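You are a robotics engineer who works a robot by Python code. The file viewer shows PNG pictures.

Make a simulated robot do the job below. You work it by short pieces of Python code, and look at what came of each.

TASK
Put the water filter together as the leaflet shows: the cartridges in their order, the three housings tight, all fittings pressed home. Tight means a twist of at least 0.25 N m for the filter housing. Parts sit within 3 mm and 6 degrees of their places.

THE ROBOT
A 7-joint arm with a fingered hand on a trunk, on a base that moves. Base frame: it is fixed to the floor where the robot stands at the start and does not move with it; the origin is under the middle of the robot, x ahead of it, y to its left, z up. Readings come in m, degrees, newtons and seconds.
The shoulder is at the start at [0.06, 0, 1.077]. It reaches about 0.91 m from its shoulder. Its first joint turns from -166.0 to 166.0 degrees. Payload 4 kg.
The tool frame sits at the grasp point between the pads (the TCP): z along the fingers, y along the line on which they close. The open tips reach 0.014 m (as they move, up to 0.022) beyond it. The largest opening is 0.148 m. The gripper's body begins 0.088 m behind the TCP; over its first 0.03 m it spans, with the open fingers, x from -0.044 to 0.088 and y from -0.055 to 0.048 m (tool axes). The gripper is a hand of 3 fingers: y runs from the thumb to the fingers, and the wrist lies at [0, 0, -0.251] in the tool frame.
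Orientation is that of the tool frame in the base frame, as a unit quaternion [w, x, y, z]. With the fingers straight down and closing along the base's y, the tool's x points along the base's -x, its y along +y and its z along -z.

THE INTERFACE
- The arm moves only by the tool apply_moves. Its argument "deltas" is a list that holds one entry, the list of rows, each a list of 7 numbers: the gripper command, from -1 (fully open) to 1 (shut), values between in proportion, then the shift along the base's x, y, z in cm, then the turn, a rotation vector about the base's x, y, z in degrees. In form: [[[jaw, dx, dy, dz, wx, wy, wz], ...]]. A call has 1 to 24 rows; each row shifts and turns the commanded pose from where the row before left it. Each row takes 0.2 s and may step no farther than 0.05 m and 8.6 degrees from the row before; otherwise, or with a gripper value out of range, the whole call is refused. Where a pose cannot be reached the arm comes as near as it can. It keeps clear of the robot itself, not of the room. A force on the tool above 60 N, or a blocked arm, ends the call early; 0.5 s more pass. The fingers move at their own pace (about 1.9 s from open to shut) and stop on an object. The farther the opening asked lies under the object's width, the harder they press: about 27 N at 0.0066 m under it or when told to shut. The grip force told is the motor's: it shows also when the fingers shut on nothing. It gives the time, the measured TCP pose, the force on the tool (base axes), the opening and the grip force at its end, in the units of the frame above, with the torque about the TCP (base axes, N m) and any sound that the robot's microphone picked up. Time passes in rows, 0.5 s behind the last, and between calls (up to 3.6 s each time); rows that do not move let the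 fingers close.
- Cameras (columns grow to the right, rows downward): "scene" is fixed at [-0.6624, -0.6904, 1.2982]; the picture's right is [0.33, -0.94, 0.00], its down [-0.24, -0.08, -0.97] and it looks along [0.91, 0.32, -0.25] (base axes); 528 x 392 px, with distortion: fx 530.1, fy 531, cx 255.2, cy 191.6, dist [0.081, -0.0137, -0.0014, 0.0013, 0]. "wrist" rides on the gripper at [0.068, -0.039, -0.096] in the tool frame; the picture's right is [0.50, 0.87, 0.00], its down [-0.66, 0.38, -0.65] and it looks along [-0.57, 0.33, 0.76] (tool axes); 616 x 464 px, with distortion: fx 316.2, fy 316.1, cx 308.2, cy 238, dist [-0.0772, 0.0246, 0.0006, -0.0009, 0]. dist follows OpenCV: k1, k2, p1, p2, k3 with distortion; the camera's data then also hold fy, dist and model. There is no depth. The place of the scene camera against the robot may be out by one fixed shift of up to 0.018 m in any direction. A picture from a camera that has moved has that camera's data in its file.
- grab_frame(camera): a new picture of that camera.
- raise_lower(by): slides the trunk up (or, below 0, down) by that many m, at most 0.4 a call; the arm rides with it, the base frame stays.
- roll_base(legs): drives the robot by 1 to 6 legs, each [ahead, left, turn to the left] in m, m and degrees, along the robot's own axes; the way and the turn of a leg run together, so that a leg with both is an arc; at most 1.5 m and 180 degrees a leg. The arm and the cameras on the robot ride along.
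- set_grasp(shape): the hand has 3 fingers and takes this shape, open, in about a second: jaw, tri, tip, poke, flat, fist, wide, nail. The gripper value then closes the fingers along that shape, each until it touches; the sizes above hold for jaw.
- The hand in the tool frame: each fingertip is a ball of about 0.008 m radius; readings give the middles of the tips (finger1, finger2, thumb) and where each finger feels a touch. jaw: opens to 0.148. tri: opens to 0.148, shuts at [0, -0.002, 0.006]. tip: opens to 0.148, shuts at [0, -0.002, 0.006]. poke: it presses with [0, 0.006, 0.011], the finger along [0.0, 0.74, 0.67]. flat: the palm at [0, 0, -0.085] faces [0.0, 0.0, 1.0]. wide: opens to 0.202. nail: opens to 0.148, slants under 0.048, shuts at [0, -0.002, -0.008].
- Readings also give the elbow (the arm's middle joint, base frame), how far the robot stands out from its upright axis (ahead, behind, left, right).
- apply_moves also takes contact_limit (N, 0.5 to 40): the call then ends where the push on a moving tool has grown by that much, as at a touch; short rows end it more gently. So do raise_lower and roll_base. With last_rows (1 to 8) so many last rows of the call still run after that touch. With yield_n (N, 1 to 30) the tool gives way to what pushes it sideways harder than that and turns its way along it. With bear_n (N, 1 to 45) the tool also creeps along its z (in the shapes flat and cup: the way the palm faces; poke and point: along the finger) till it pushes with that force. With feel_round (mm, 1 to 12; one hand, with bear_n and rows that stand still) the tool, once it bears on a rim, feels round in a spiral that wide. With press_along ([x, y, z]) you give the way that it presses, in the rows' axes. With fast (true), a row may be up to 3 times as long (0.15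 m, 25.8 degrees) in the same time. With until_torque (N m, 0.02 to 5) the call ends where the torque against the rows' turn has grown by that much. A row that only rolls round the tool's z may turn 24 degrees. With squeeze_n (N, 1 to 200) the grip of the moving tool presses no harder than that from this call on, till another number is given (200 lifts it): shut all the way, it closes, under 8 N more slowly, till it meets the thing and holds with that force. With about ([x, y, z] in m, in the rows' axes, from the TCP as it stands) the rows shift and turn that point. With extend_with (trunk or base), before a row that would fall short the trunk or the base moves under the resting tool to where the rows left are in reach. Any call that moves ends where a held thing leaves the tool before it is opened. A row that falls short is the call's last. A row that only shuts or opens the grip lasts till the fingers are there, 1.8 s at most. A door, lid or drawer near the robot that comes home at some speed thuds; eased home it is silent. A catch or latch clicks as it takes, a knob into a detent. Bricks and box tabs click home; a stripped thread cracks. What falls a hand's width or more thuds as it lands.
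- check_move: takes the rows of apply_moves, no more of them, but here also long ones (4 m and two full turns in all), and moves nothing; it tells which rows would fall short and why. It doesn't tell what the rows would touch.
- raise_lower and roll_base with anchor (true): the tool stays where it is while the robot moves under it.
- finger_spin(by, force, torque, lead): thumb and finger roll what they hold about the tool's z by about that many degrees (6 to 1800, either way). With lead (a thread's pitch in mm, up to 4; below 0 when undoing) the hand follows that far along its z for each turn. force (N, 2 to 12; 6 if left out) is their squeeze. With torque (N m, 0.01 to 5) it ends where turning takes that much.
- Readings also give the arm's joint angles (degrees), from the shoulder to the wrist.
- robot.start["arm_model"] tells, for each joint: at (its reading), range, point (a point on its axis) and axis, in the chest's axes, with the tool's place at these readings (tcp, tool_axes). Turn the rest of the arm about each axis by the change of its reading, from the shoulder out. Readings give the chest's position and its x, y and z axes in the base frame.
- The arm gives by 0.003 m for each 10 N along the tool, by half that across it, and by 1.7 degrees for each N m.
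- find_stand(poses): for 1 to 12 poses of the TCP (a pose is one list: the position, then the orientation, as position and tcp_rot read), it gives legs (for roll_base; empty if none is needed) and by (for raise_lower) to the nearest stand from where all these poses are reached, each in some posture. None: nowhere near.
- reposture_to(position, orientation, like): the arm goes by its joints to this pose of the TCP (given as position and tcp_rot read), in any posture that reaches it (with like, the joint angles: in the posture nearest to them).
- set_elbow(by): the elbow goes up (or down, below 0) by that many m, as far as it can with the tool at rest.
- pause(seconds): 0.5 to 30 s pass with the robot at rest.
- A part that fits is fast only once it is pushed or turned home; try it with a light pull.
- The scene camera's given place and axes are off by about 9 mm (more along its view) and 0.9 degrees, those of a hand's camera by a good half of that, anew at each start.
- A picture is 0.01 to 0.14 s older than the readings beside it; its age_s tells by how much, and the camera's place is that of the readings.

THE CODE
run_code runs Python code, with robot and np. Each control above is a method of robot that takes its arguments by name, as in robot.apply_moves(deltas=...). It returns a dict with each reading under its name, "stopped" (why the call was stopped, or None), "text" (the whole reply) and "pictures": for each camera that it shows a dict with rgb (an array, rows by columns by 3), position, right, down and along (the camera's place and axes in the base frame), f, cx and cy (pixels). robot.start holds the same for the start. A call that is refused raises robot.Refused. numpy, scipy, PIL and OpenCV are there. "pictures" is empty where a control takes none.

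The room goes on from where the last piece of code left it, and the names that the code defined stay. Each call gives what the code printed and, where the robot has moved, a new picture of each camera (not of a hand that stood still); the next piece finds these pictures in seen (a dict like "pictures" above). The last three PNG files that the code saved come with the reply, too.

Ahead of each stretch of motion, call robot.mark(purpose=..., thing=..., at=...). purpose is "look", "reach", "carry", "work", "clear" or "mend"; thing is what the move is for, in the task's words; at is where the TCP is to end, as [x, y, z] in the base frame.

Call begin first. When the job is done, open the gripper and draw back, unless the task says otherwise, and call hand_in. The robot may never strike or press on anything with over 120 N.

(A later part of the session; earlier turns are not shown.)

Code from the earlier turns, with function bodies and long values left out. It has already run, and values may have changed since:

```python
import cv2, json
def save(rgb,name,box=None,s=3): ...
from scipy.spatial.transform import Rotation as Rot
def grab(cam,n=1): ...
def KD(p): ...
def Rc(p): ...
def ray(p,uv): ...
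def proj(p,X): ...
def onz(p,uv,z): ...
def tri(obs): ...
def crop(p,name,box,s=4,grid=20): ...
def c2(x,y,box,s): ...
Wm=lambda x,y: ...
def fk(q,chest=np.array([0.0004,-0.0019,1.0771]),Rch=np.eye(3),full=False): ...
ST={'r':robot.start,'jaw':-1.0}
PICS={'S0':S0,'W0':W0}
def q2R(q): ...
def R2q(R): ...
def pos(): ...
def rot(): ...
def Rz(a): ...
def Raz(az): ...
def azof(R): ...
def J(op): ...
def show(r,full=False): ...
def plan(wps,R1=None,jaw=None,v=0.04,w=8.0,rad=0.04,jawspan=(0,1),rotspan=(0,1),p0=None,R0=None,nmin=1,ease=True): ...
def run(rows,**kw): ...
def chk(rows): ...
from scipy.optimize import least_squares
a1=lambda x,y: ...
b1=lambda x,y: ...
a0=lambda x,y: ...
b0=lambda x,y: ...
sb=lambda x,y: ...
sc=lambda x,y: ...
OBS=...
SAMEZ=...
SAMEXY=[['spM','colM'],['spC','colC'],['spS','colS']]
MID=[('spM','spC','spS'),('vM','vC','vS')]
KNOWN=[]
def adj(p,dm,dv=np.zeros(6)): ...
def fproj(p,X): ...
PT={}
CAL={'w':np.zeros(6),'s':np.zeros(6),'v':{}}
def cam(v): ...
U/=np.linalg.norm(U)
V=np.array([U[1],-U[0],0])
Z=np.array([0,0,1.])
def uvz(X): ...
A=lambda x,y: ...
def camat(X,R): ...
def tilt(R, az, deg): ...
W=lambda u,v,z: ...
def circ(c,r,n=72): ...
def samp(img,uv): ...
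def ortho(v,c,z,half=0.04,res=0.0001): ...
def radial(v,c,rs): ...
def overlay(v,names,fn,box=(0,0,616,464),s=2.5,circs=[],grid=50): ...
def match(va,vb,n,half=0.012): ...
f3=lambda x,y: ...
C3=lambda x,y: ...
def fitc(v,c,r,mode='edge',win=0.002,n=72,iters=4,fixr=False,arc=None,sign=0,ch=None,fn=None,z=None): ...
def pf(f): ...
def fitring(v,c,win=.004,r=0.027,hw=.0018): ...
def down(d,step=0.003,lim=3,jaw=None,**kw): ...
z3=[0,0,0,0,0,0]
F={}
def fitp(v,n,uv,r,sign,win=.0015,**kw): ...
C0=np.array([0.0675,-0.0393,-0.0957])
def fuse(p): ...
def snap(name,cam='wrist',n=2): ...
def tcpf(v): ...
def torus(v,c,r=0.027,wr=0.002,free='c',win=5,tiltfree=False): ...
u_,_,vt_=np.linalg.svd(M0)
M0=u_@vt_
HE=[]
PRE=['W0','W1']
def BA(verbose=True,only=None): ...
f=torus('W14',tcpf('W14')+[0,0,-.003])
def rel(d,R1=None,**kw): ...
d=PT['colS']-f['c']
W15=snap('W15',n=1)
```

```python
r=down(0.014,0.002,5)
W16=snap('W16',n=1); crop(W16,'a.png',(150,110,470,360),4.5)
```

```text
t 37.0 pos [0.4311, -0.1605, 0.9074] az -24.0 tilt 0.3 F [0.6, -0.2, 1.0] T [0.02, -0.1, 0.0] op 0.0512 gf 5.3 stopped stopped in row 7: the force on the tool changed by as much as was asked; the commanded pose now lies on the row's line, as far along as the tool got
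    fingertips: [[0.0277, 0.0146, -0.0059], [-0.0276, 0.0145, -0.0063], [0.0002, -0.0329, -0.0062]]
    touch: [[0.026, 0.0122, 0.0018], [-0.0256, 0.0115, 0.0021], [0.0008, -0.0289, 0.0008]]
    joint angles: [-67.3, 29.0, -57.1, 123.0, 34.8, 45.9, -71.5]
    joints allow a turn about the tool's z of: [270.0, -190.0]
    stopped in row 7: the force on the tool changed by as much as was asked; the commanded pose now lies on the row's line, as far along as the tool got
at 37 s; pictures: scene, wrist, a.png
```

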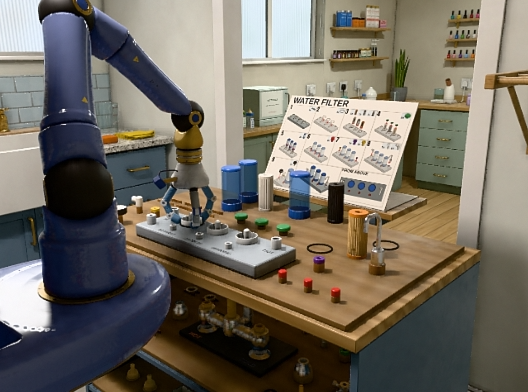

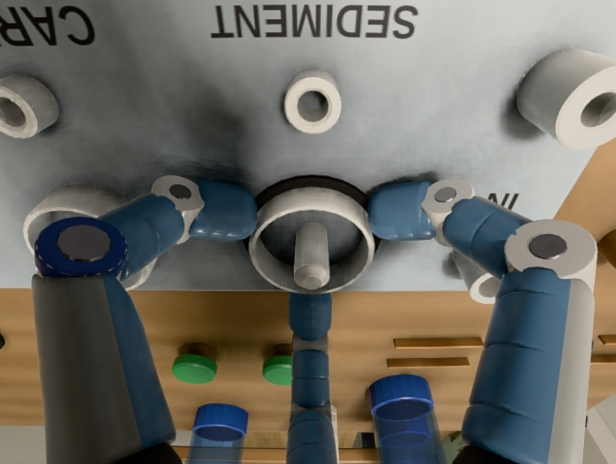

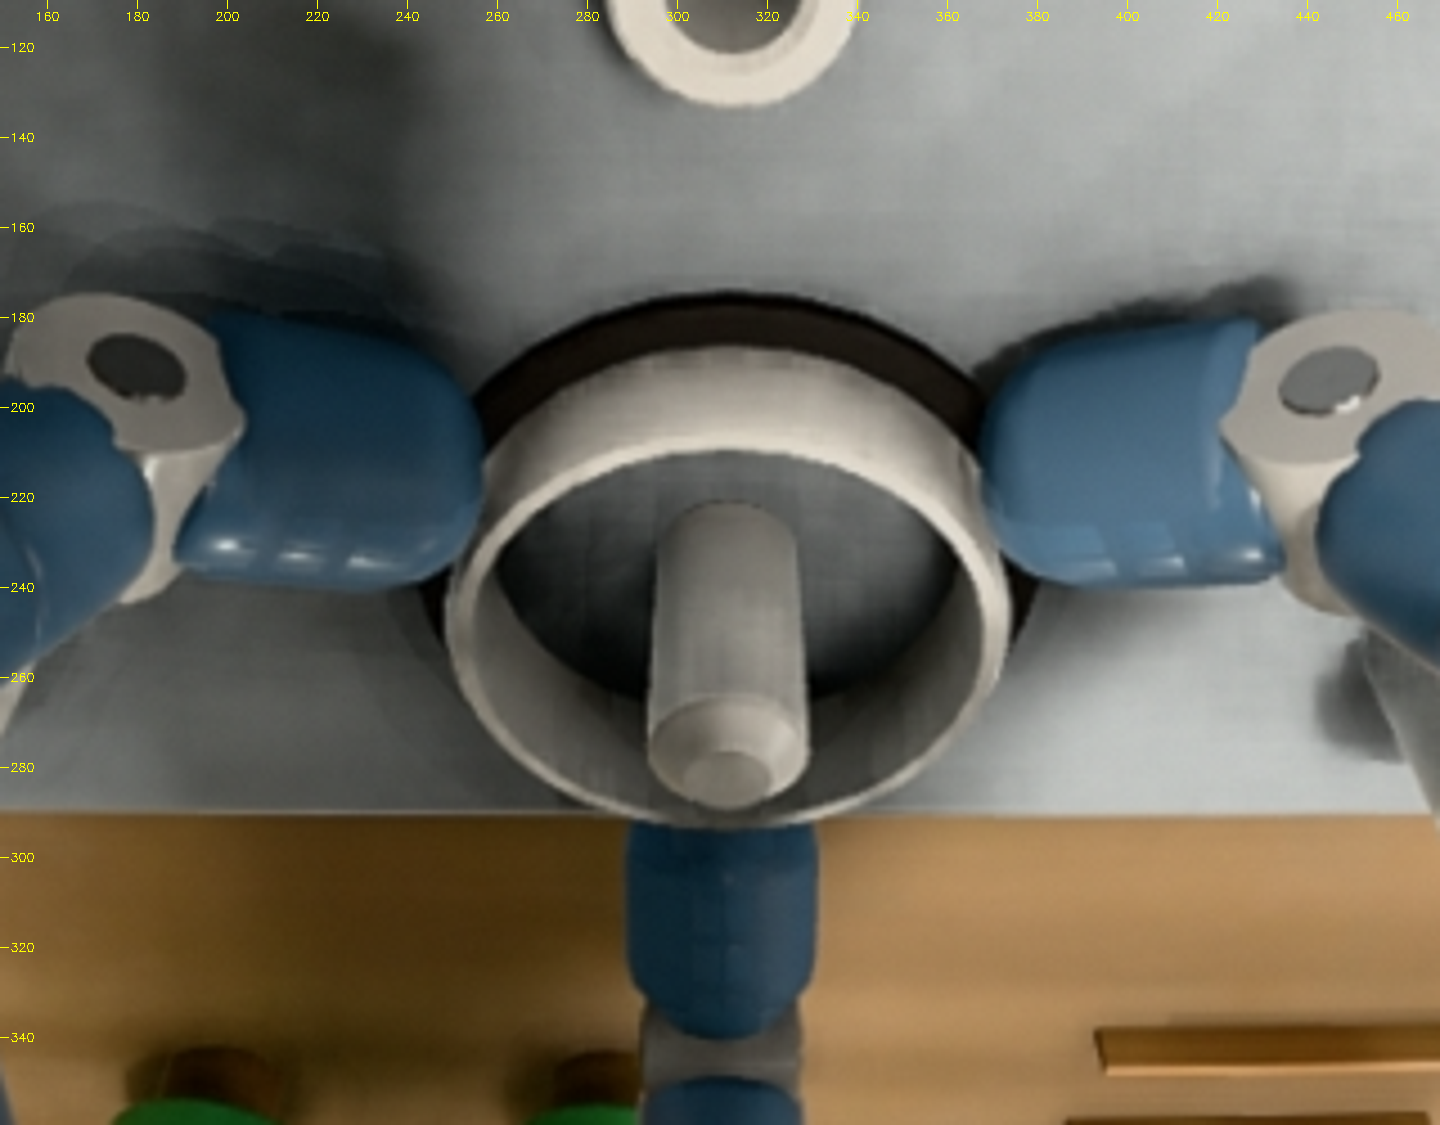

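```python
robot.mark(purpose='clear',thing='first O-ring',at=[0.431,-0.161,0.95])
r=run([[J(0.057),0,0,0.15,0,0,0],[J(0.057),0,0,0.2,0,0,0],[J(0.057),0,0,1.0,0,0,0],[J(0.057),0,0,2.0,0,0,0],[J(0.057),0,0,1.0,0,0,0]])
W17=snap('W17',n=2)
f=torus('W17',[*PT['colS'][:2],0.9044]); print(pf(f),f['c']-PT['colS'])
overlay('W17',[],'a.png',(150,60,470,310),4.5,circs=[(f['c'],.027)])
```

```text
t 38.5 pos [0.4303, -0.1624, 0.9496] az -24.0 tilt 0.3 F [-0.3, -0.6, 0.2] T [0.0, 0.01, -0.02] op 0.0562 gf 0.0 stopped None
    fingertips: [[0.03, 0.0177, -0.003], [-0.0313, 0.0181, -0.0033], [-0.0001, -0.0354, -0.0037]]
    joint angles: [-72.4, 23.7, -62.6, 120.6, 27.3, 51.5, -65.4]
    joints allow a turn about the tool's z of: [270.0, -120.0]
c [ 0.4288 -0.1621  0.9037] r 27.00 n 51 rms 0.16 uv [310.7 179.9] [-0.0013 -0.0006 -0.011 ]
at 38 s; pictures: scene, wrist, a.png
```

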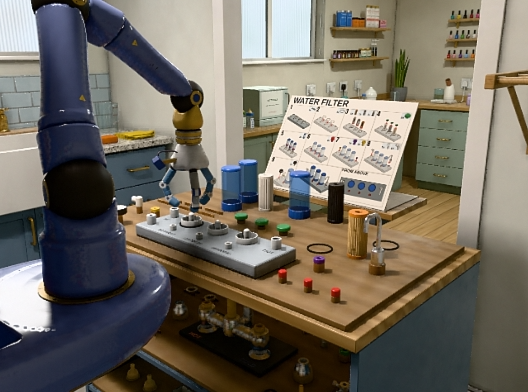

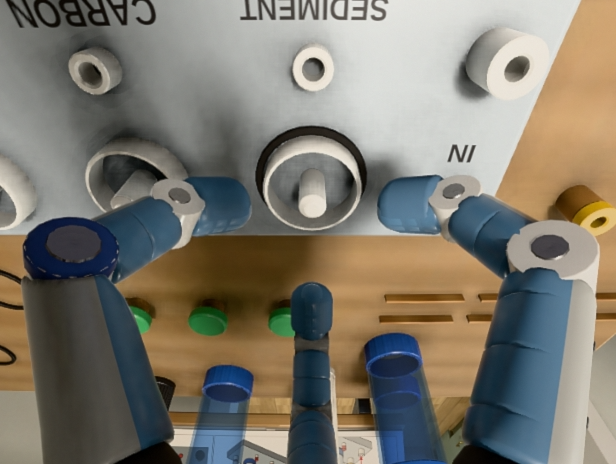

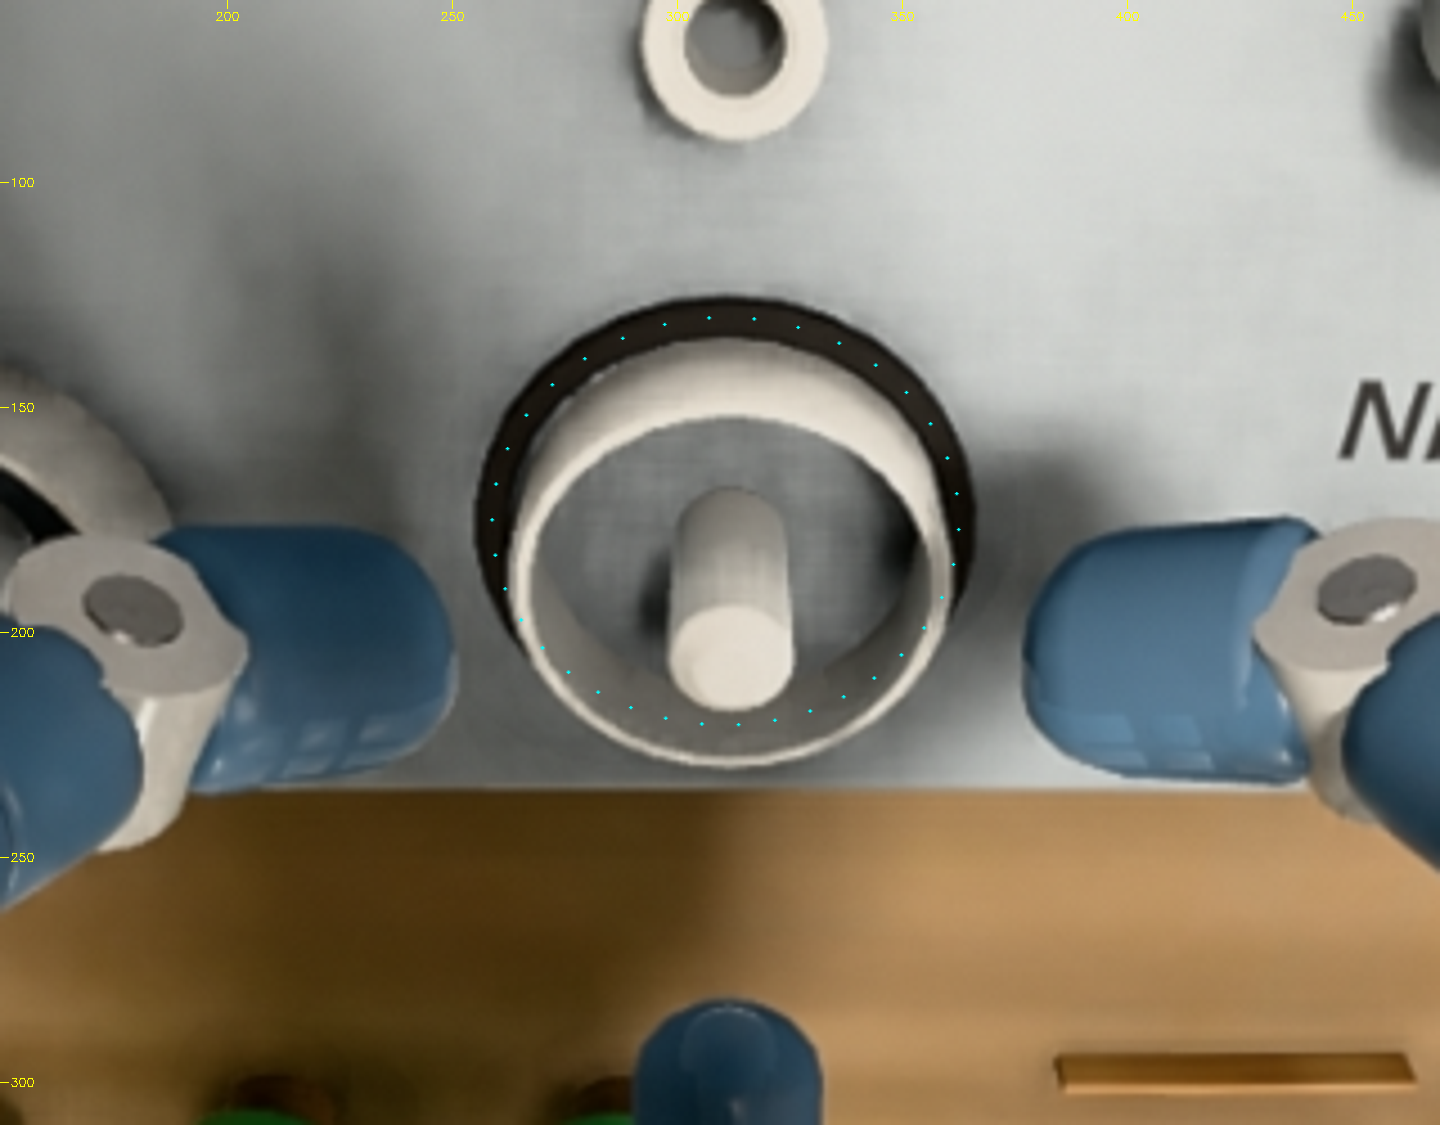

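```python
_plan=plan
def plan(wps,R1=None,jaw=None,jat=0.0,**kw):
    rows=_plan(wps,R1,None,**kw)
    if jaw is not None:
        for i,r_ in enumerate(rows):
            if i>=int(jat*len(rows)): r_[0]=float(jaw)
    return rows
A_=PT['ringA']
robot.mark(purpose='reach',thing='second O-ring',at=[float(A_[0]),float(A_[1]),0.878])
rows=plan([[A_[0],A_[1]+.02,0.955],[A_[0],A_[1],0.895]],Raz(-43),jaw=J(0.061),v=0.045,rad=.05,rotspan=(0,.7)); print(len(rows),chk(rows))
r=run(rows); snap('W18')
f=torus('W18',A_,free='r'); print(pf(f),f['c']-tcpf('W18'))
```

```text
10 every row is in reach
t 41.0 pos [0.435, -0.4692, 0.8936] az -42.8 tilt 0.4 F [0.3, 1.2, 0.2] T [0.03, 0.0, 0.02] op 0.0604 gf 0.1 stopped None
    fingertips: [[0.0327, 0.0189, -0.0009], [-0.0346, 0.0195, -0.0011], [-0.0007, -0.0374, -0.0014]]
    joint angles: [-16.2, 48.2, -51.6, 93.4, 42.2, 59.6, -89.1]
    joints allow a turn about the tool's z of: [270.0, -150.0]
c [ 0.436  -0.47    0.8732] r 27.07 n 90 rms 0.10 uv [313.5 212.5] [ 0.0012 -0.0003 -0.0203]
at 41 s; pictures: scene, wrist
```

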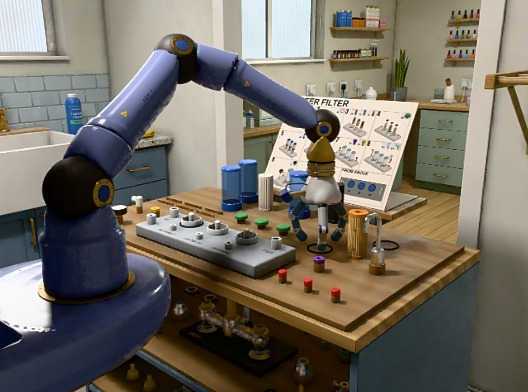

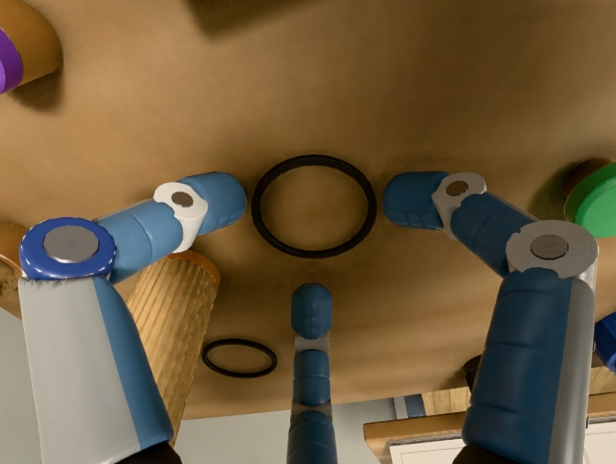

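```python
OBS['W18']={'ringA':f['uv']}
def ringpick(d):
    j=ST['jaw']
    r=run([[j,d[0]*100,d[1]*100,-0.6,0,0,0]]+[[j,0,0,-0.25,0,0,0]]*5,contact_limit=3)
    rows=[[J(0.0572)]+z3]*2+[[J(0.0536)]+z3]*3+[[J(0.050)]+z3]*2
    return run(rows,squeeze_n=8,bear_n=3)
r=ringpick(f['c']-tcpf('W18'))
```

```text
t 42.8 pos [0.4376, -0.4708, 0.881] az -42.8 tilt 0.4 F [-0.8, 0.5, -0.1] T [-0.04, 0.0, 0.01] op 0.0604 gf 0.1 stopped stopped in row 6: the force on the tool changed by as much as was asked; the commanded pose now lies on the row's line, as far along as the tool got
    fingertips: [[0.0327, 0.0189, -0.0009], [-0.0346, 0.0195, -0.0011], [-0.0007, -0.0374, -0.0014]]
    touch: [[0.03, 0.0206, 0.0083], [-0.0301, 0.0226, 0.0079], -]
    joint angles: [-15.6, 49.3, -50.3, 93.5, 43.0, 58.1, -89.3]
    joints allow a turn about the tool's z of: [270.0, -150.0]
    stopped in row 6: the force on the tool changed by as much as was asked; the commanded pose now lies on the row's line, as far along as the tool got
t 45.0 pos [0.437, -0.4704, 0.8749] az -42.8 tilt 0.4 F [-1.3, 1.4, 3.2] T [-0.02, 0.01, -0.03] op 0.0513 gf 4.7 stopped None
    mean force: [-0.16, 0.05, 1.22]
    fingertips: [[0.0275, 0.0169, -0.0065], [-0.028, 0.0158, -0.0061], [0.0, -0.0326, -0.0062]]
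    touch: [[0.0241, 0.0147, 0.0006], [-0.024, 0.0157, 0.0006], [-0.0004, -0.0293, 0.0019]]
    joint angles: [-15.3, 49.7, -49.9, 93.6, 43.2, 57.5, -89.5]
    joints allow a turn about the tool's z of: [270.0, -150.0]
at 45 s; pictures: scene, wrist
```

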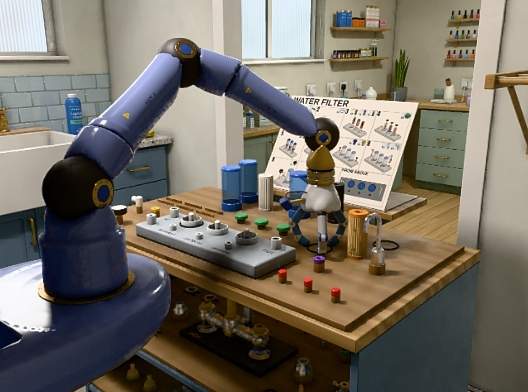

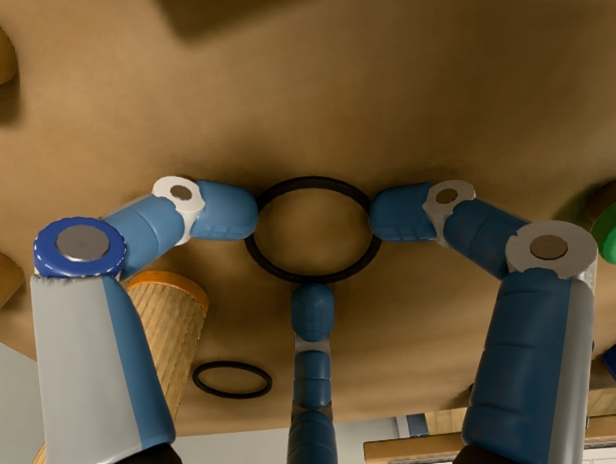

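```python
def ringcarry(n,name,via=None):
    T=PT['col'+n]; p0=pos(); j=ST['jaw']
    robot.mark(purpose='carry',thing=name,at=[float(T[0]),float(T[1]),0.907])
    rows=[[j,0,0,0.3,0,0,0],[j,0,0,0.7,0,0,0]]
    wp=[[p0[0],p0[1],0.958]]+(via or [])+[[T[0],T[1],0.958],[T[0],T[1],0.94]]
    rows+=plan(wp,Raz(-24),v=0.04,rad=.04,p0=p0+[0,0,.009],rotspan=(.3,.9)); print(len(rows),chk(rows))
    return run(rows)
def addobs(v,names,rad):
    for n in names:
        uv=fproj(cam(v),PT[n])
        if not(10<uv[0]<606 and 10<uv[1]<454): continue
        f=fitc(v,PT[n],rad[n[0]],sign=1,win=.0025)
        if f and f['n']>=50 and abs(f['r']-rad[n[0]])<.0004 and np.linalg.norm(f['c']-PT[n])<.004: OBS.setdefault(v,{})[n]=f['uv']; print('  +',n,pf(f),np.round((f['c']-PT[n])*1000,1))
        else: print('  -',n,pf(f))
RAD={'v':.0044,'G':.0044,'c':.0219,'y':.0044,'p':.0044}
def ringalign(v,n):
    addobs(v,['vS','vC','vM','GP','col'+n],RAD); BA(False,['col'+n])
    f=torus(v,tcpf(v)+[0,0,-.003]); print(pf(f),(f['c']-tcpf(v))@rot())
    d=PT['col'+n]-f['c']; print('d',d); return d
r=ringcarry('C','second O-ring'); snap('W19'); d=ringalign('W19','C')
```

```text
12 every row is in reach
t 48.0 pos [0.3932, -0.2443, 0.9412] az -24.3 tilt 0.1 F [0.1, -0.6, -0.3] T [0.04, -0.02, -0.04] op 0.0497 gf 0.1 stopped stopped in row 12: the held thing left the tool; the commanded pose is now the measured one
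    fingertips: [[0.0277, 0.0173, -0.0074], [-0.0281, 0.016, -0.0067], [0.0003, -0.0328, -0.0066]]
    joint angles: [-60.0, 20.5, -62.5, 125.2, 24.8, 47.9, -77.4]
    joints allow a turn about the tool's z of: [290.0, -110.0]
    stopped in row 12: the held thing left the tool; the commanded pose is now the measured one
  + vS c [ 0.3787 -0.1387  0.9125] r 4.38 n 72 rms 0.08 uv [548.6  82.6] [ 0.1 -0.1  0. ]
  + vC c [ 0.3423 -0.2214  0.9125] r 4.42 n 72 rms 0.05 uv [314.   77.8] [-0.  -0.5  0. ]
  + vM c [ 0.3058 -0.304   0.9125] r 4.44 n 61 rms 0.14 uv [79.9 82.9] [-0.3 -1.   0. ]
  + colC c [ 0.3942 -0.2444  0.9146] r 22.24 n 57 rms 0.10 uv [312.9 205.2] [ 1.  -0.7  0. ]
BA cost 36.3, largest change orange 0.9 mm w [-1.1 -5.6 -7.1] [-0.46 -0.17 -0.35]
colC [ 0.3935 -0.2437  0.915 ] [0.5 0.5 0.8] uvz [-0.065   0.4583  0.915 ]
c [ 0.4392 -0.2847  0.8475] r 27.00 n 15 rms 0.34 uv [286.8 216.8] [-0.0598  0.0139  0.0938]
d [-0.0457  0.041   0.0675]
at 48 s; pictures: scene, wrist
```

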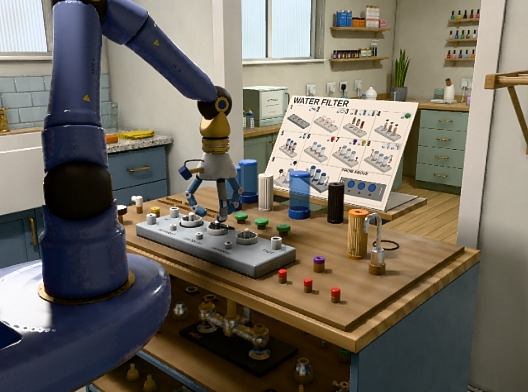

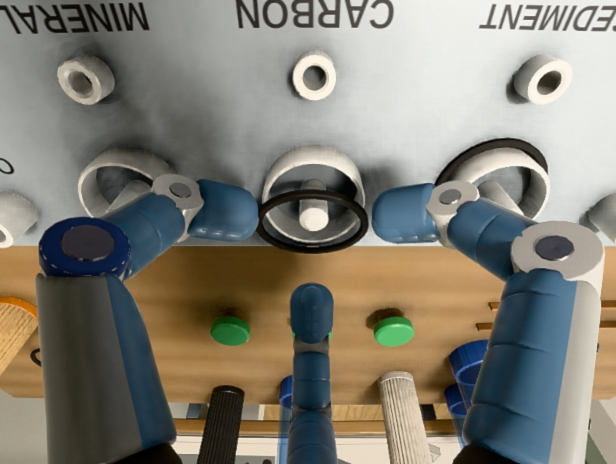

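```python
snap('S19','scene',3)
crop(PICS['W19'],'a.png',(230,120,400,280),8,20); crop(PICS['S19'],'b.png',(180,200,260,255),16,10)
```

```text
at 48 s; pictures: a.png, b.png
```

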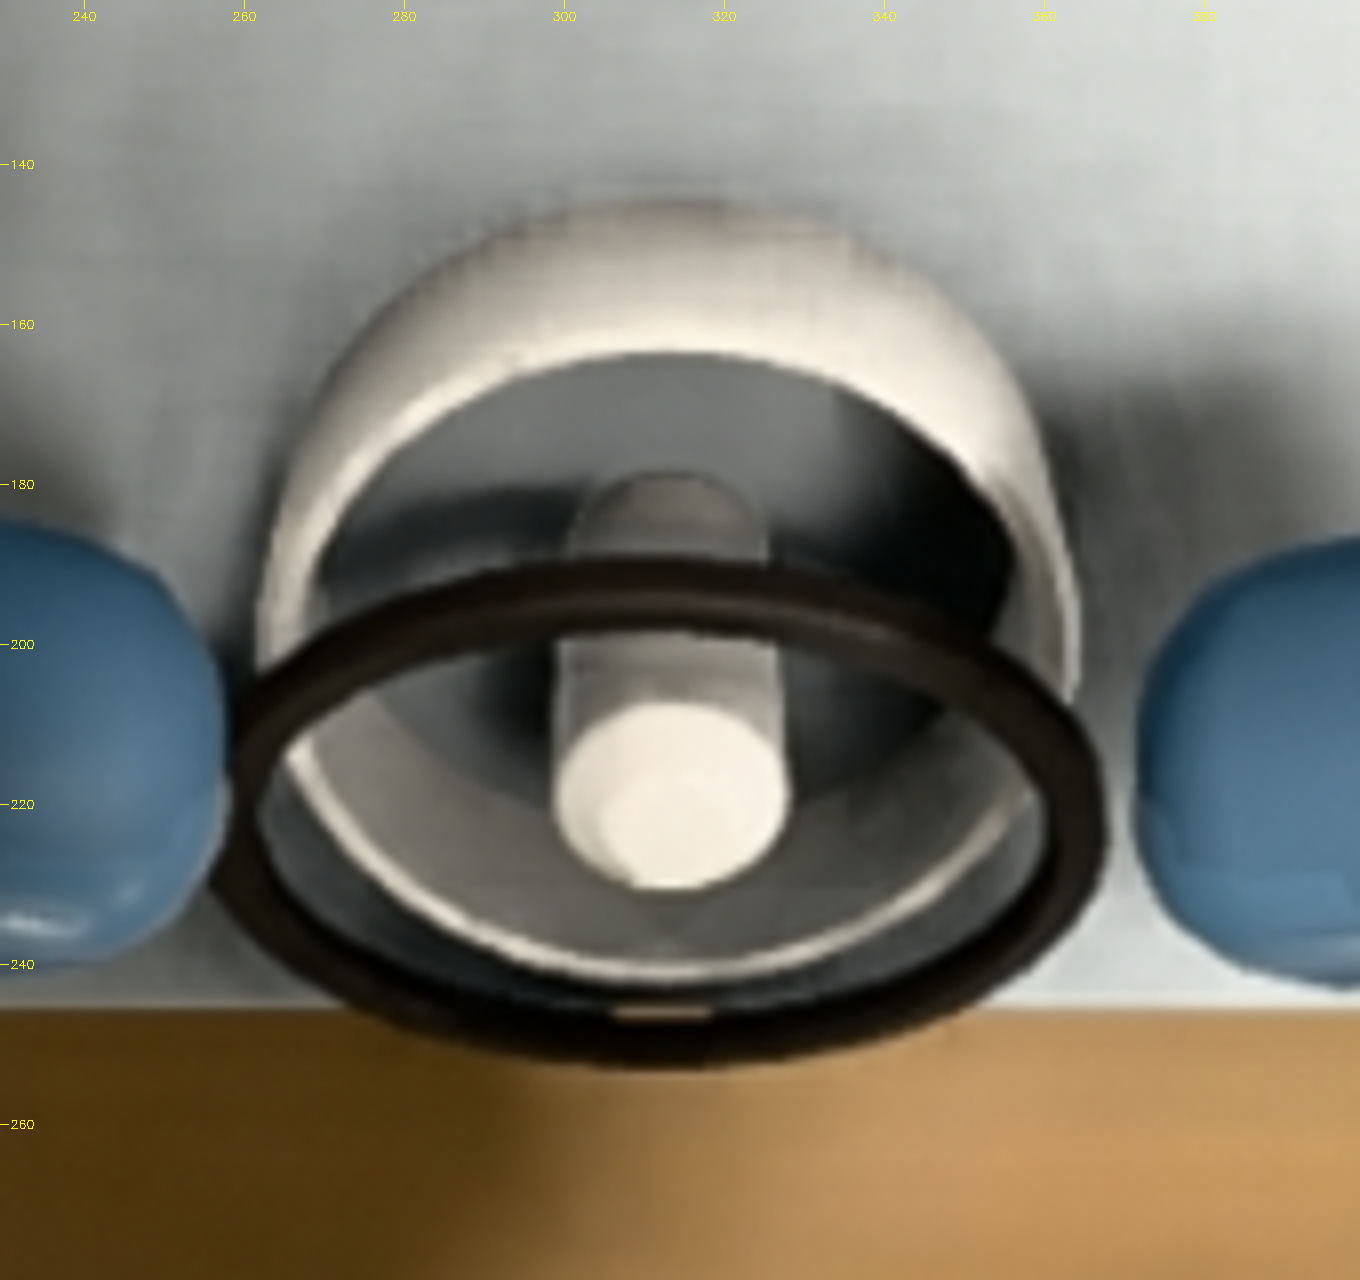

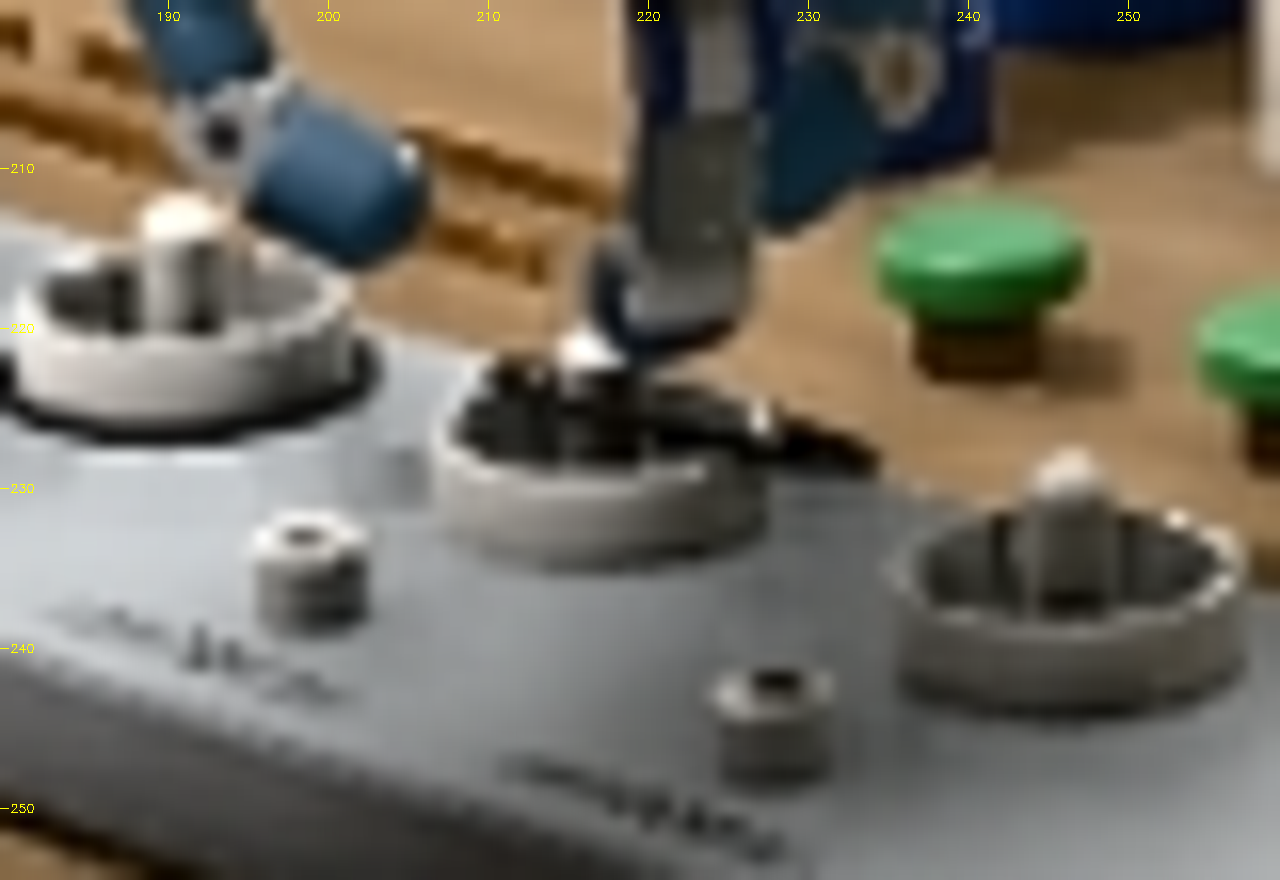

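```python
def torus2(v,c,tl,r=0.027,wr=0.002,win=6):
    p=cam(v); g=p['f32'].mean(2); x=np.r_[c,tl]; t=np.linspace(0,2*np.pi,90,endpoint=False)
    def cl(x,t): return x[:3]+r*Rot.from_rotvec([x[3],x[4],0]).apply(np.c_[np.cos(t),np.sin(t),0*t])
    for it in range(6):
        X=cl(x,t); uv=fproj(p,X); tg=fproj(p,cl(x,t+.01))-uv; tg/=np.linalg.norm(tg,axis=1)[:,None]; nr=np.c_[tg[:,1],-tg[:,0]]
        hw=wr*p['f']/((X-p['position'])@p['along']); w=max(win*.7**it,2); s=np.linspace(-w,w,41)
        Sx=lambda o:samp(g,uv[:,None]+nr[:,None]*(s[None,:]+o[:,None])[...,None])
        e1=Sx(hw+1)-Sx(hw-1); e2=Sx(-hw-1)-Sx(-hw+1); scr=np.sqrt(np.clip(e1,0,None))+np.sqrt(np.clip(e2,0,None)); k=scr.argmax(1); i=np.arange(len(t))
        ok=(k>0)&(k<40)&(e1[i,k]>6)&(e2[i,k]>6)&(Sx(0*hw)[i,k]<70); m=uv+nr*s[k][:,None]
        f=lambda y:((fproj(p,cl(y,t))-m)*nr).sum(1)[ok]
        x=least_squares(f,x,loss='cauchy',f_scale=.4,x_scale=[.001]*3+[.02]*2).x
    return x,cl(x,t),int(ok.sum()),np.median(np.abs(f(x)))
x,X,n,e=torus2('W19',PT['colC']+0.013*V+[0,0,0],(U*np.radians(15))[:2])
Q=uvz(X-PT['colC']*[1,1,0]); print(uvz(x[:3]-PT['colC']*[1,1,0]),np.degrees(x[3:]),n,e,'far',Q[Q[:,1].argmax()],'near',Q[Q[:,1].argmin()])
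overlay('W19',list(X[::2]),'a.png',(230,120,400,280),6)
print('plate far edge',uvz(onz(cam('W19'),np.array([[250,245.3],[370,245.5]]),0.902)-PT['colC']*[1,1,0]))
```

```text
[-0.0009  0.015   0.9123] [ 8.6371 17.5641] 80 0.11430932077741929 far [-0.001   0.0405  0.9033] near [-0.0008 -0.0104  0.9214]
plate far edge [[-0.0367  0.0379  0.902 ]
 [ 0.0337  0.0381  0.902 ]]
at 48 s; pictures: a.png
```

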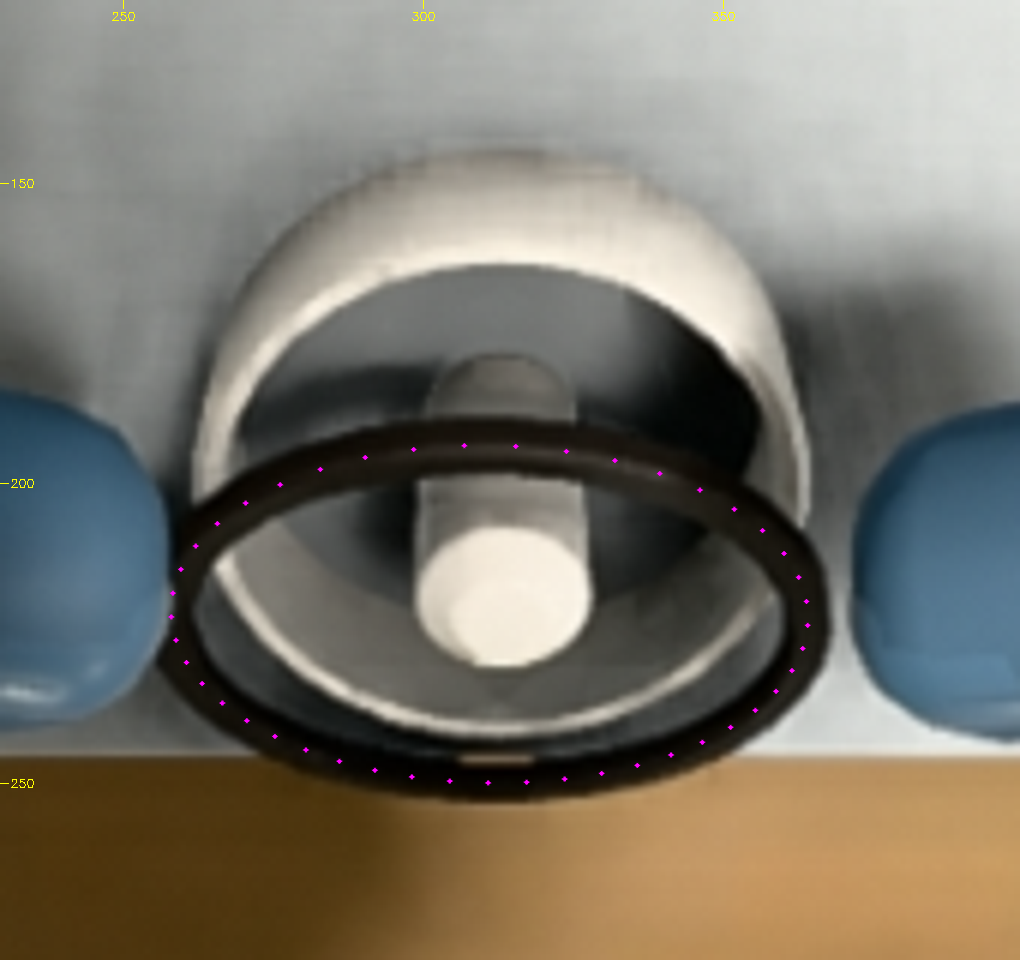

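```python
T=PT['colC']; tg=T+0.013*V; off=tcpf('W19')-pos()
robot.mark(purpose='mend',thing='second O-ring',at=[float(T[0]),float(T[1]),0.916])
j=J(0.068); d=tg-tcpf('W19')
r=run([[j,d[0]*50,d[1]*50,0,0,0,0],[j,d[0]*50,d[1]*50,-0.5,0,0,0],[j,0,0,-1.0,0,0,0]]+[[j,0,0,-0.25,0,0,0]]*5,contact_limit=2)
snap('W20',n=1); crop(PICS['W20'],'a.png',(150,110,470,360),4.5)
```

```text
t 50.8 pos [0.4068, -0.2467, 0.9149] az -24.3 tilt 0.3 F [-0.6, 0.4, 0.9] T [0.04, 0.0, -0.01] op 0.0681 gf 0.0 stopped stopped in row 8: the force on the tool changed by as much as was asked; the commanded pose now lies on the row's line, as far along as the tool got
    fingertips: [[0.0358, 0.0207, 0.0033], [-0.0354, 0.0216, 0.0047], [0.0004, -0.0425, 0.0022]]
    touch: [[0.0344, 0.022, 0.0126], -, -]
    joint angles: [-53.4, 25.6, -56.2, 124.0, 30.3, 45.5, -81.7]
    joints allow a turn about the tool's z of: [290.0, -110.0]
    stopped in row 8: the force on the tool changed by as much as was asked; the commanded pose now lies on the row's line, as far along as the tool got
at 51 s; pictures: scene, wrist, a.png
```

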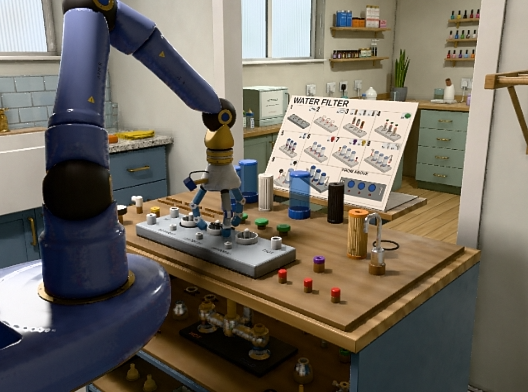

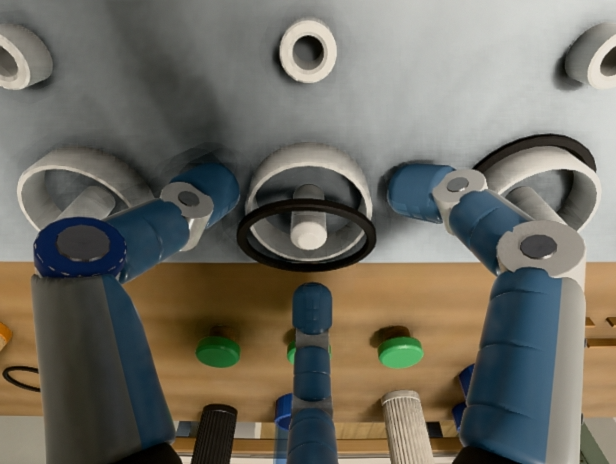

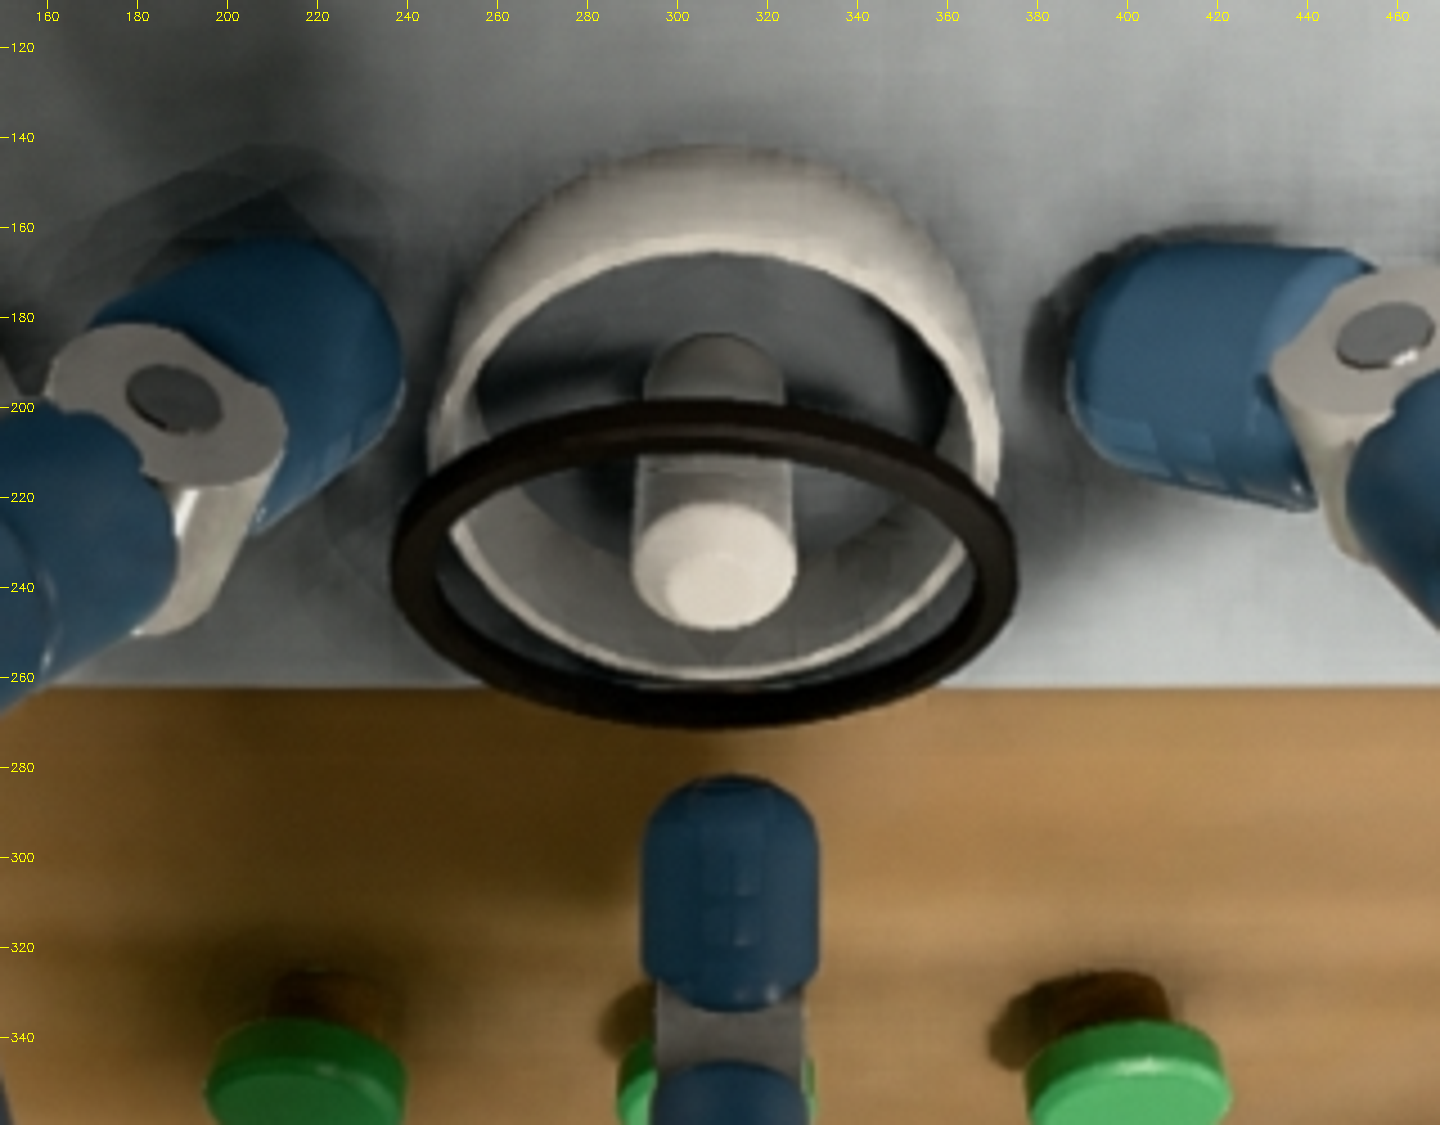

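```python
st=lambda v:[ST['jaw'],*(np.array(v)*100).tolist(),0,0,0]
r=run([st(-0.002*U-0.003*V+0.0007*Z)]+[st(-0.003*V)]*6+[st(-0.002*V)],contact_limit=4)
snap('W21',n=1); crop(PICS['W21'],'a.png',(150,110,470,360),4.5); print(uvz(pos()-T))
```

```text
t 52.8 pos [0.3837, -0.2399, 0.9138] az -24.3 tilt 0.1 F [-0.4, -0.2, 1.8] T [0.0, -0.06, -0.02] op 0.0682 gf 0.0 stopped None
    fingertips: [[0.0374, 0.021, 0.0039], [-0.0354, 0.0216, 0.0047], [0.0004, -0.0425, 0.0022]]
    touch: [-, [-0.0342, 0.0188, 0.0105], -]
    joint angles: [-56.6, 21.8, -58.3, 128.8, 27.7, 42.9, -80.0]
    joints allow a turn about the tool's z of: [290.0, -110.0]
[-0.0005 -0.0105 -0.0012]
at 53 s; pictures: scene, wrist, a.png
```

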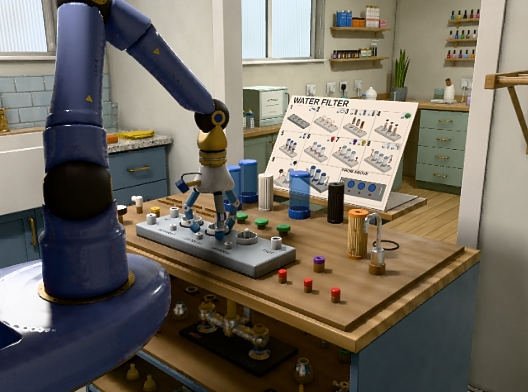

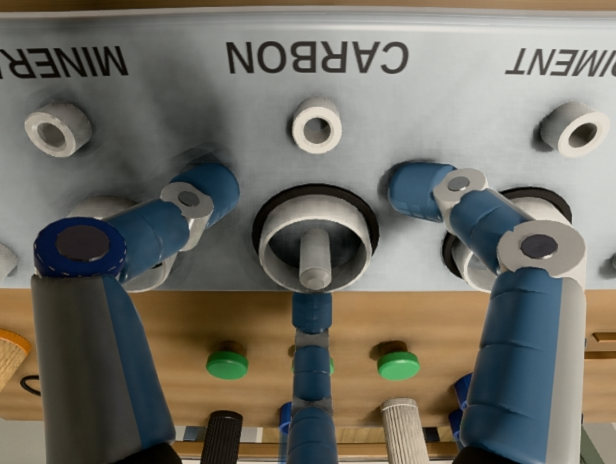

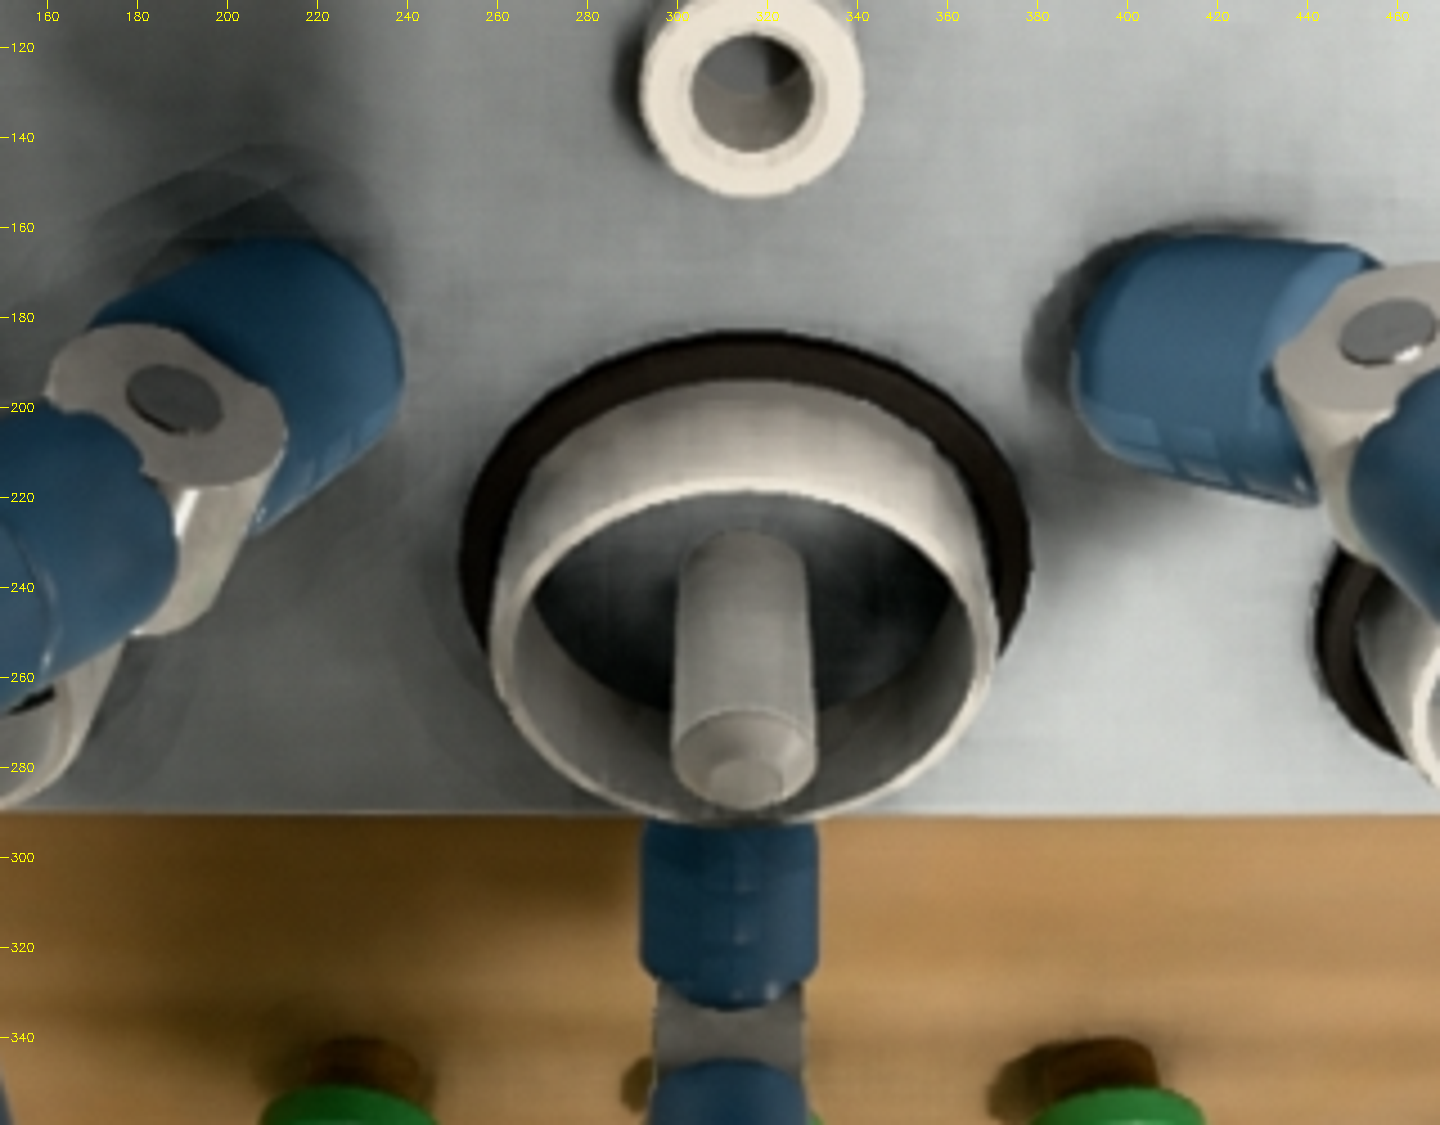

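```python
f=torus('W21',[*PT['colC'][:2],0.904]); print(pf(f),f['c']-PT['colC'])
ct=camat(np.zeros(3),np.eye(3))
def hub(uv,ang,side):
    d=np.array([np.cos(np.radians(ang)),np.sin(np.radians(ang)),0]); n=np.array([-d[1],d[0],0])*side
    r_=ray(ct,uv); o=ct['position']; t=(0.010-o@n)/(r_@n); X=o+t*r_; return np.round([X@d,X[2]],4)
for nm,a,b,c,d in [('open',(95,155),(80,242),(534,159),(555,247)),('78',(182.5,192.5),(85.5,242),(466,180),(538.5,246.5)),('72',(189,195.5),(90,242),(459.5,182),(534,246)),('61',(182,199),(71,245),(457,188),(549,247)),('52',(182,191.5),(82,242),(445,195),(546,246)),('0',(251,219),(159,246),(374,218.5),(463,251))]:
    print(nm,'thumb',hub(a,-90,1),hub(b,-90,1),'f1',hub(c,30,-1),hub(d,30,-1))
print(ct['position'])
snap('S21','scene',2); crop(PICS['S21'],'a.png',(150,90,280,250),8,10)
```

```text
c [ 0.3933 -0.2434  0.9017] r 27.00 n 48 rms 0.19 uv [315.  238.3] [-0.0002  0.0003 -0.0133]
open thumb [ 0.0776 -0.0166] [ 0.0658 -0.0472] f1 [ 0.0781 -0.0182] [ 0.0671 -0.0488]
78 thumb [ 0.0517 -0.0165] [ 0.0649 -0.0467] f1 [ 0.0599 -0.015 ] [ 0.0644 -0.0472]
72 thumb [ 0.0496 -0.0166] [ 0.0641 -0.0463] f1 [ 0.058  -0.0147] [ 0.0637 -0.0467]
61 thumb [ 0.0509 -0.0195] [ 0.0668 -0.0488] f1 [ 0.0565 -0.0169] [ 0.0661 -0.0483]
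52 thumb [ 0.052  -0.0162] [ 0.0654 -0.047 ] f1 [ 0.0525 -0.0178] [ 0.0658 -0.0478]
0 thumb [ 0.029  -0.0151] [ 0.0505 -0.0401] f1 [ 0.0296 -0.0149] [ 0.0496 -0.0409]
[ 0.0751 -0.0444 -0.0977]
at 53 s; pictures: a.png
```

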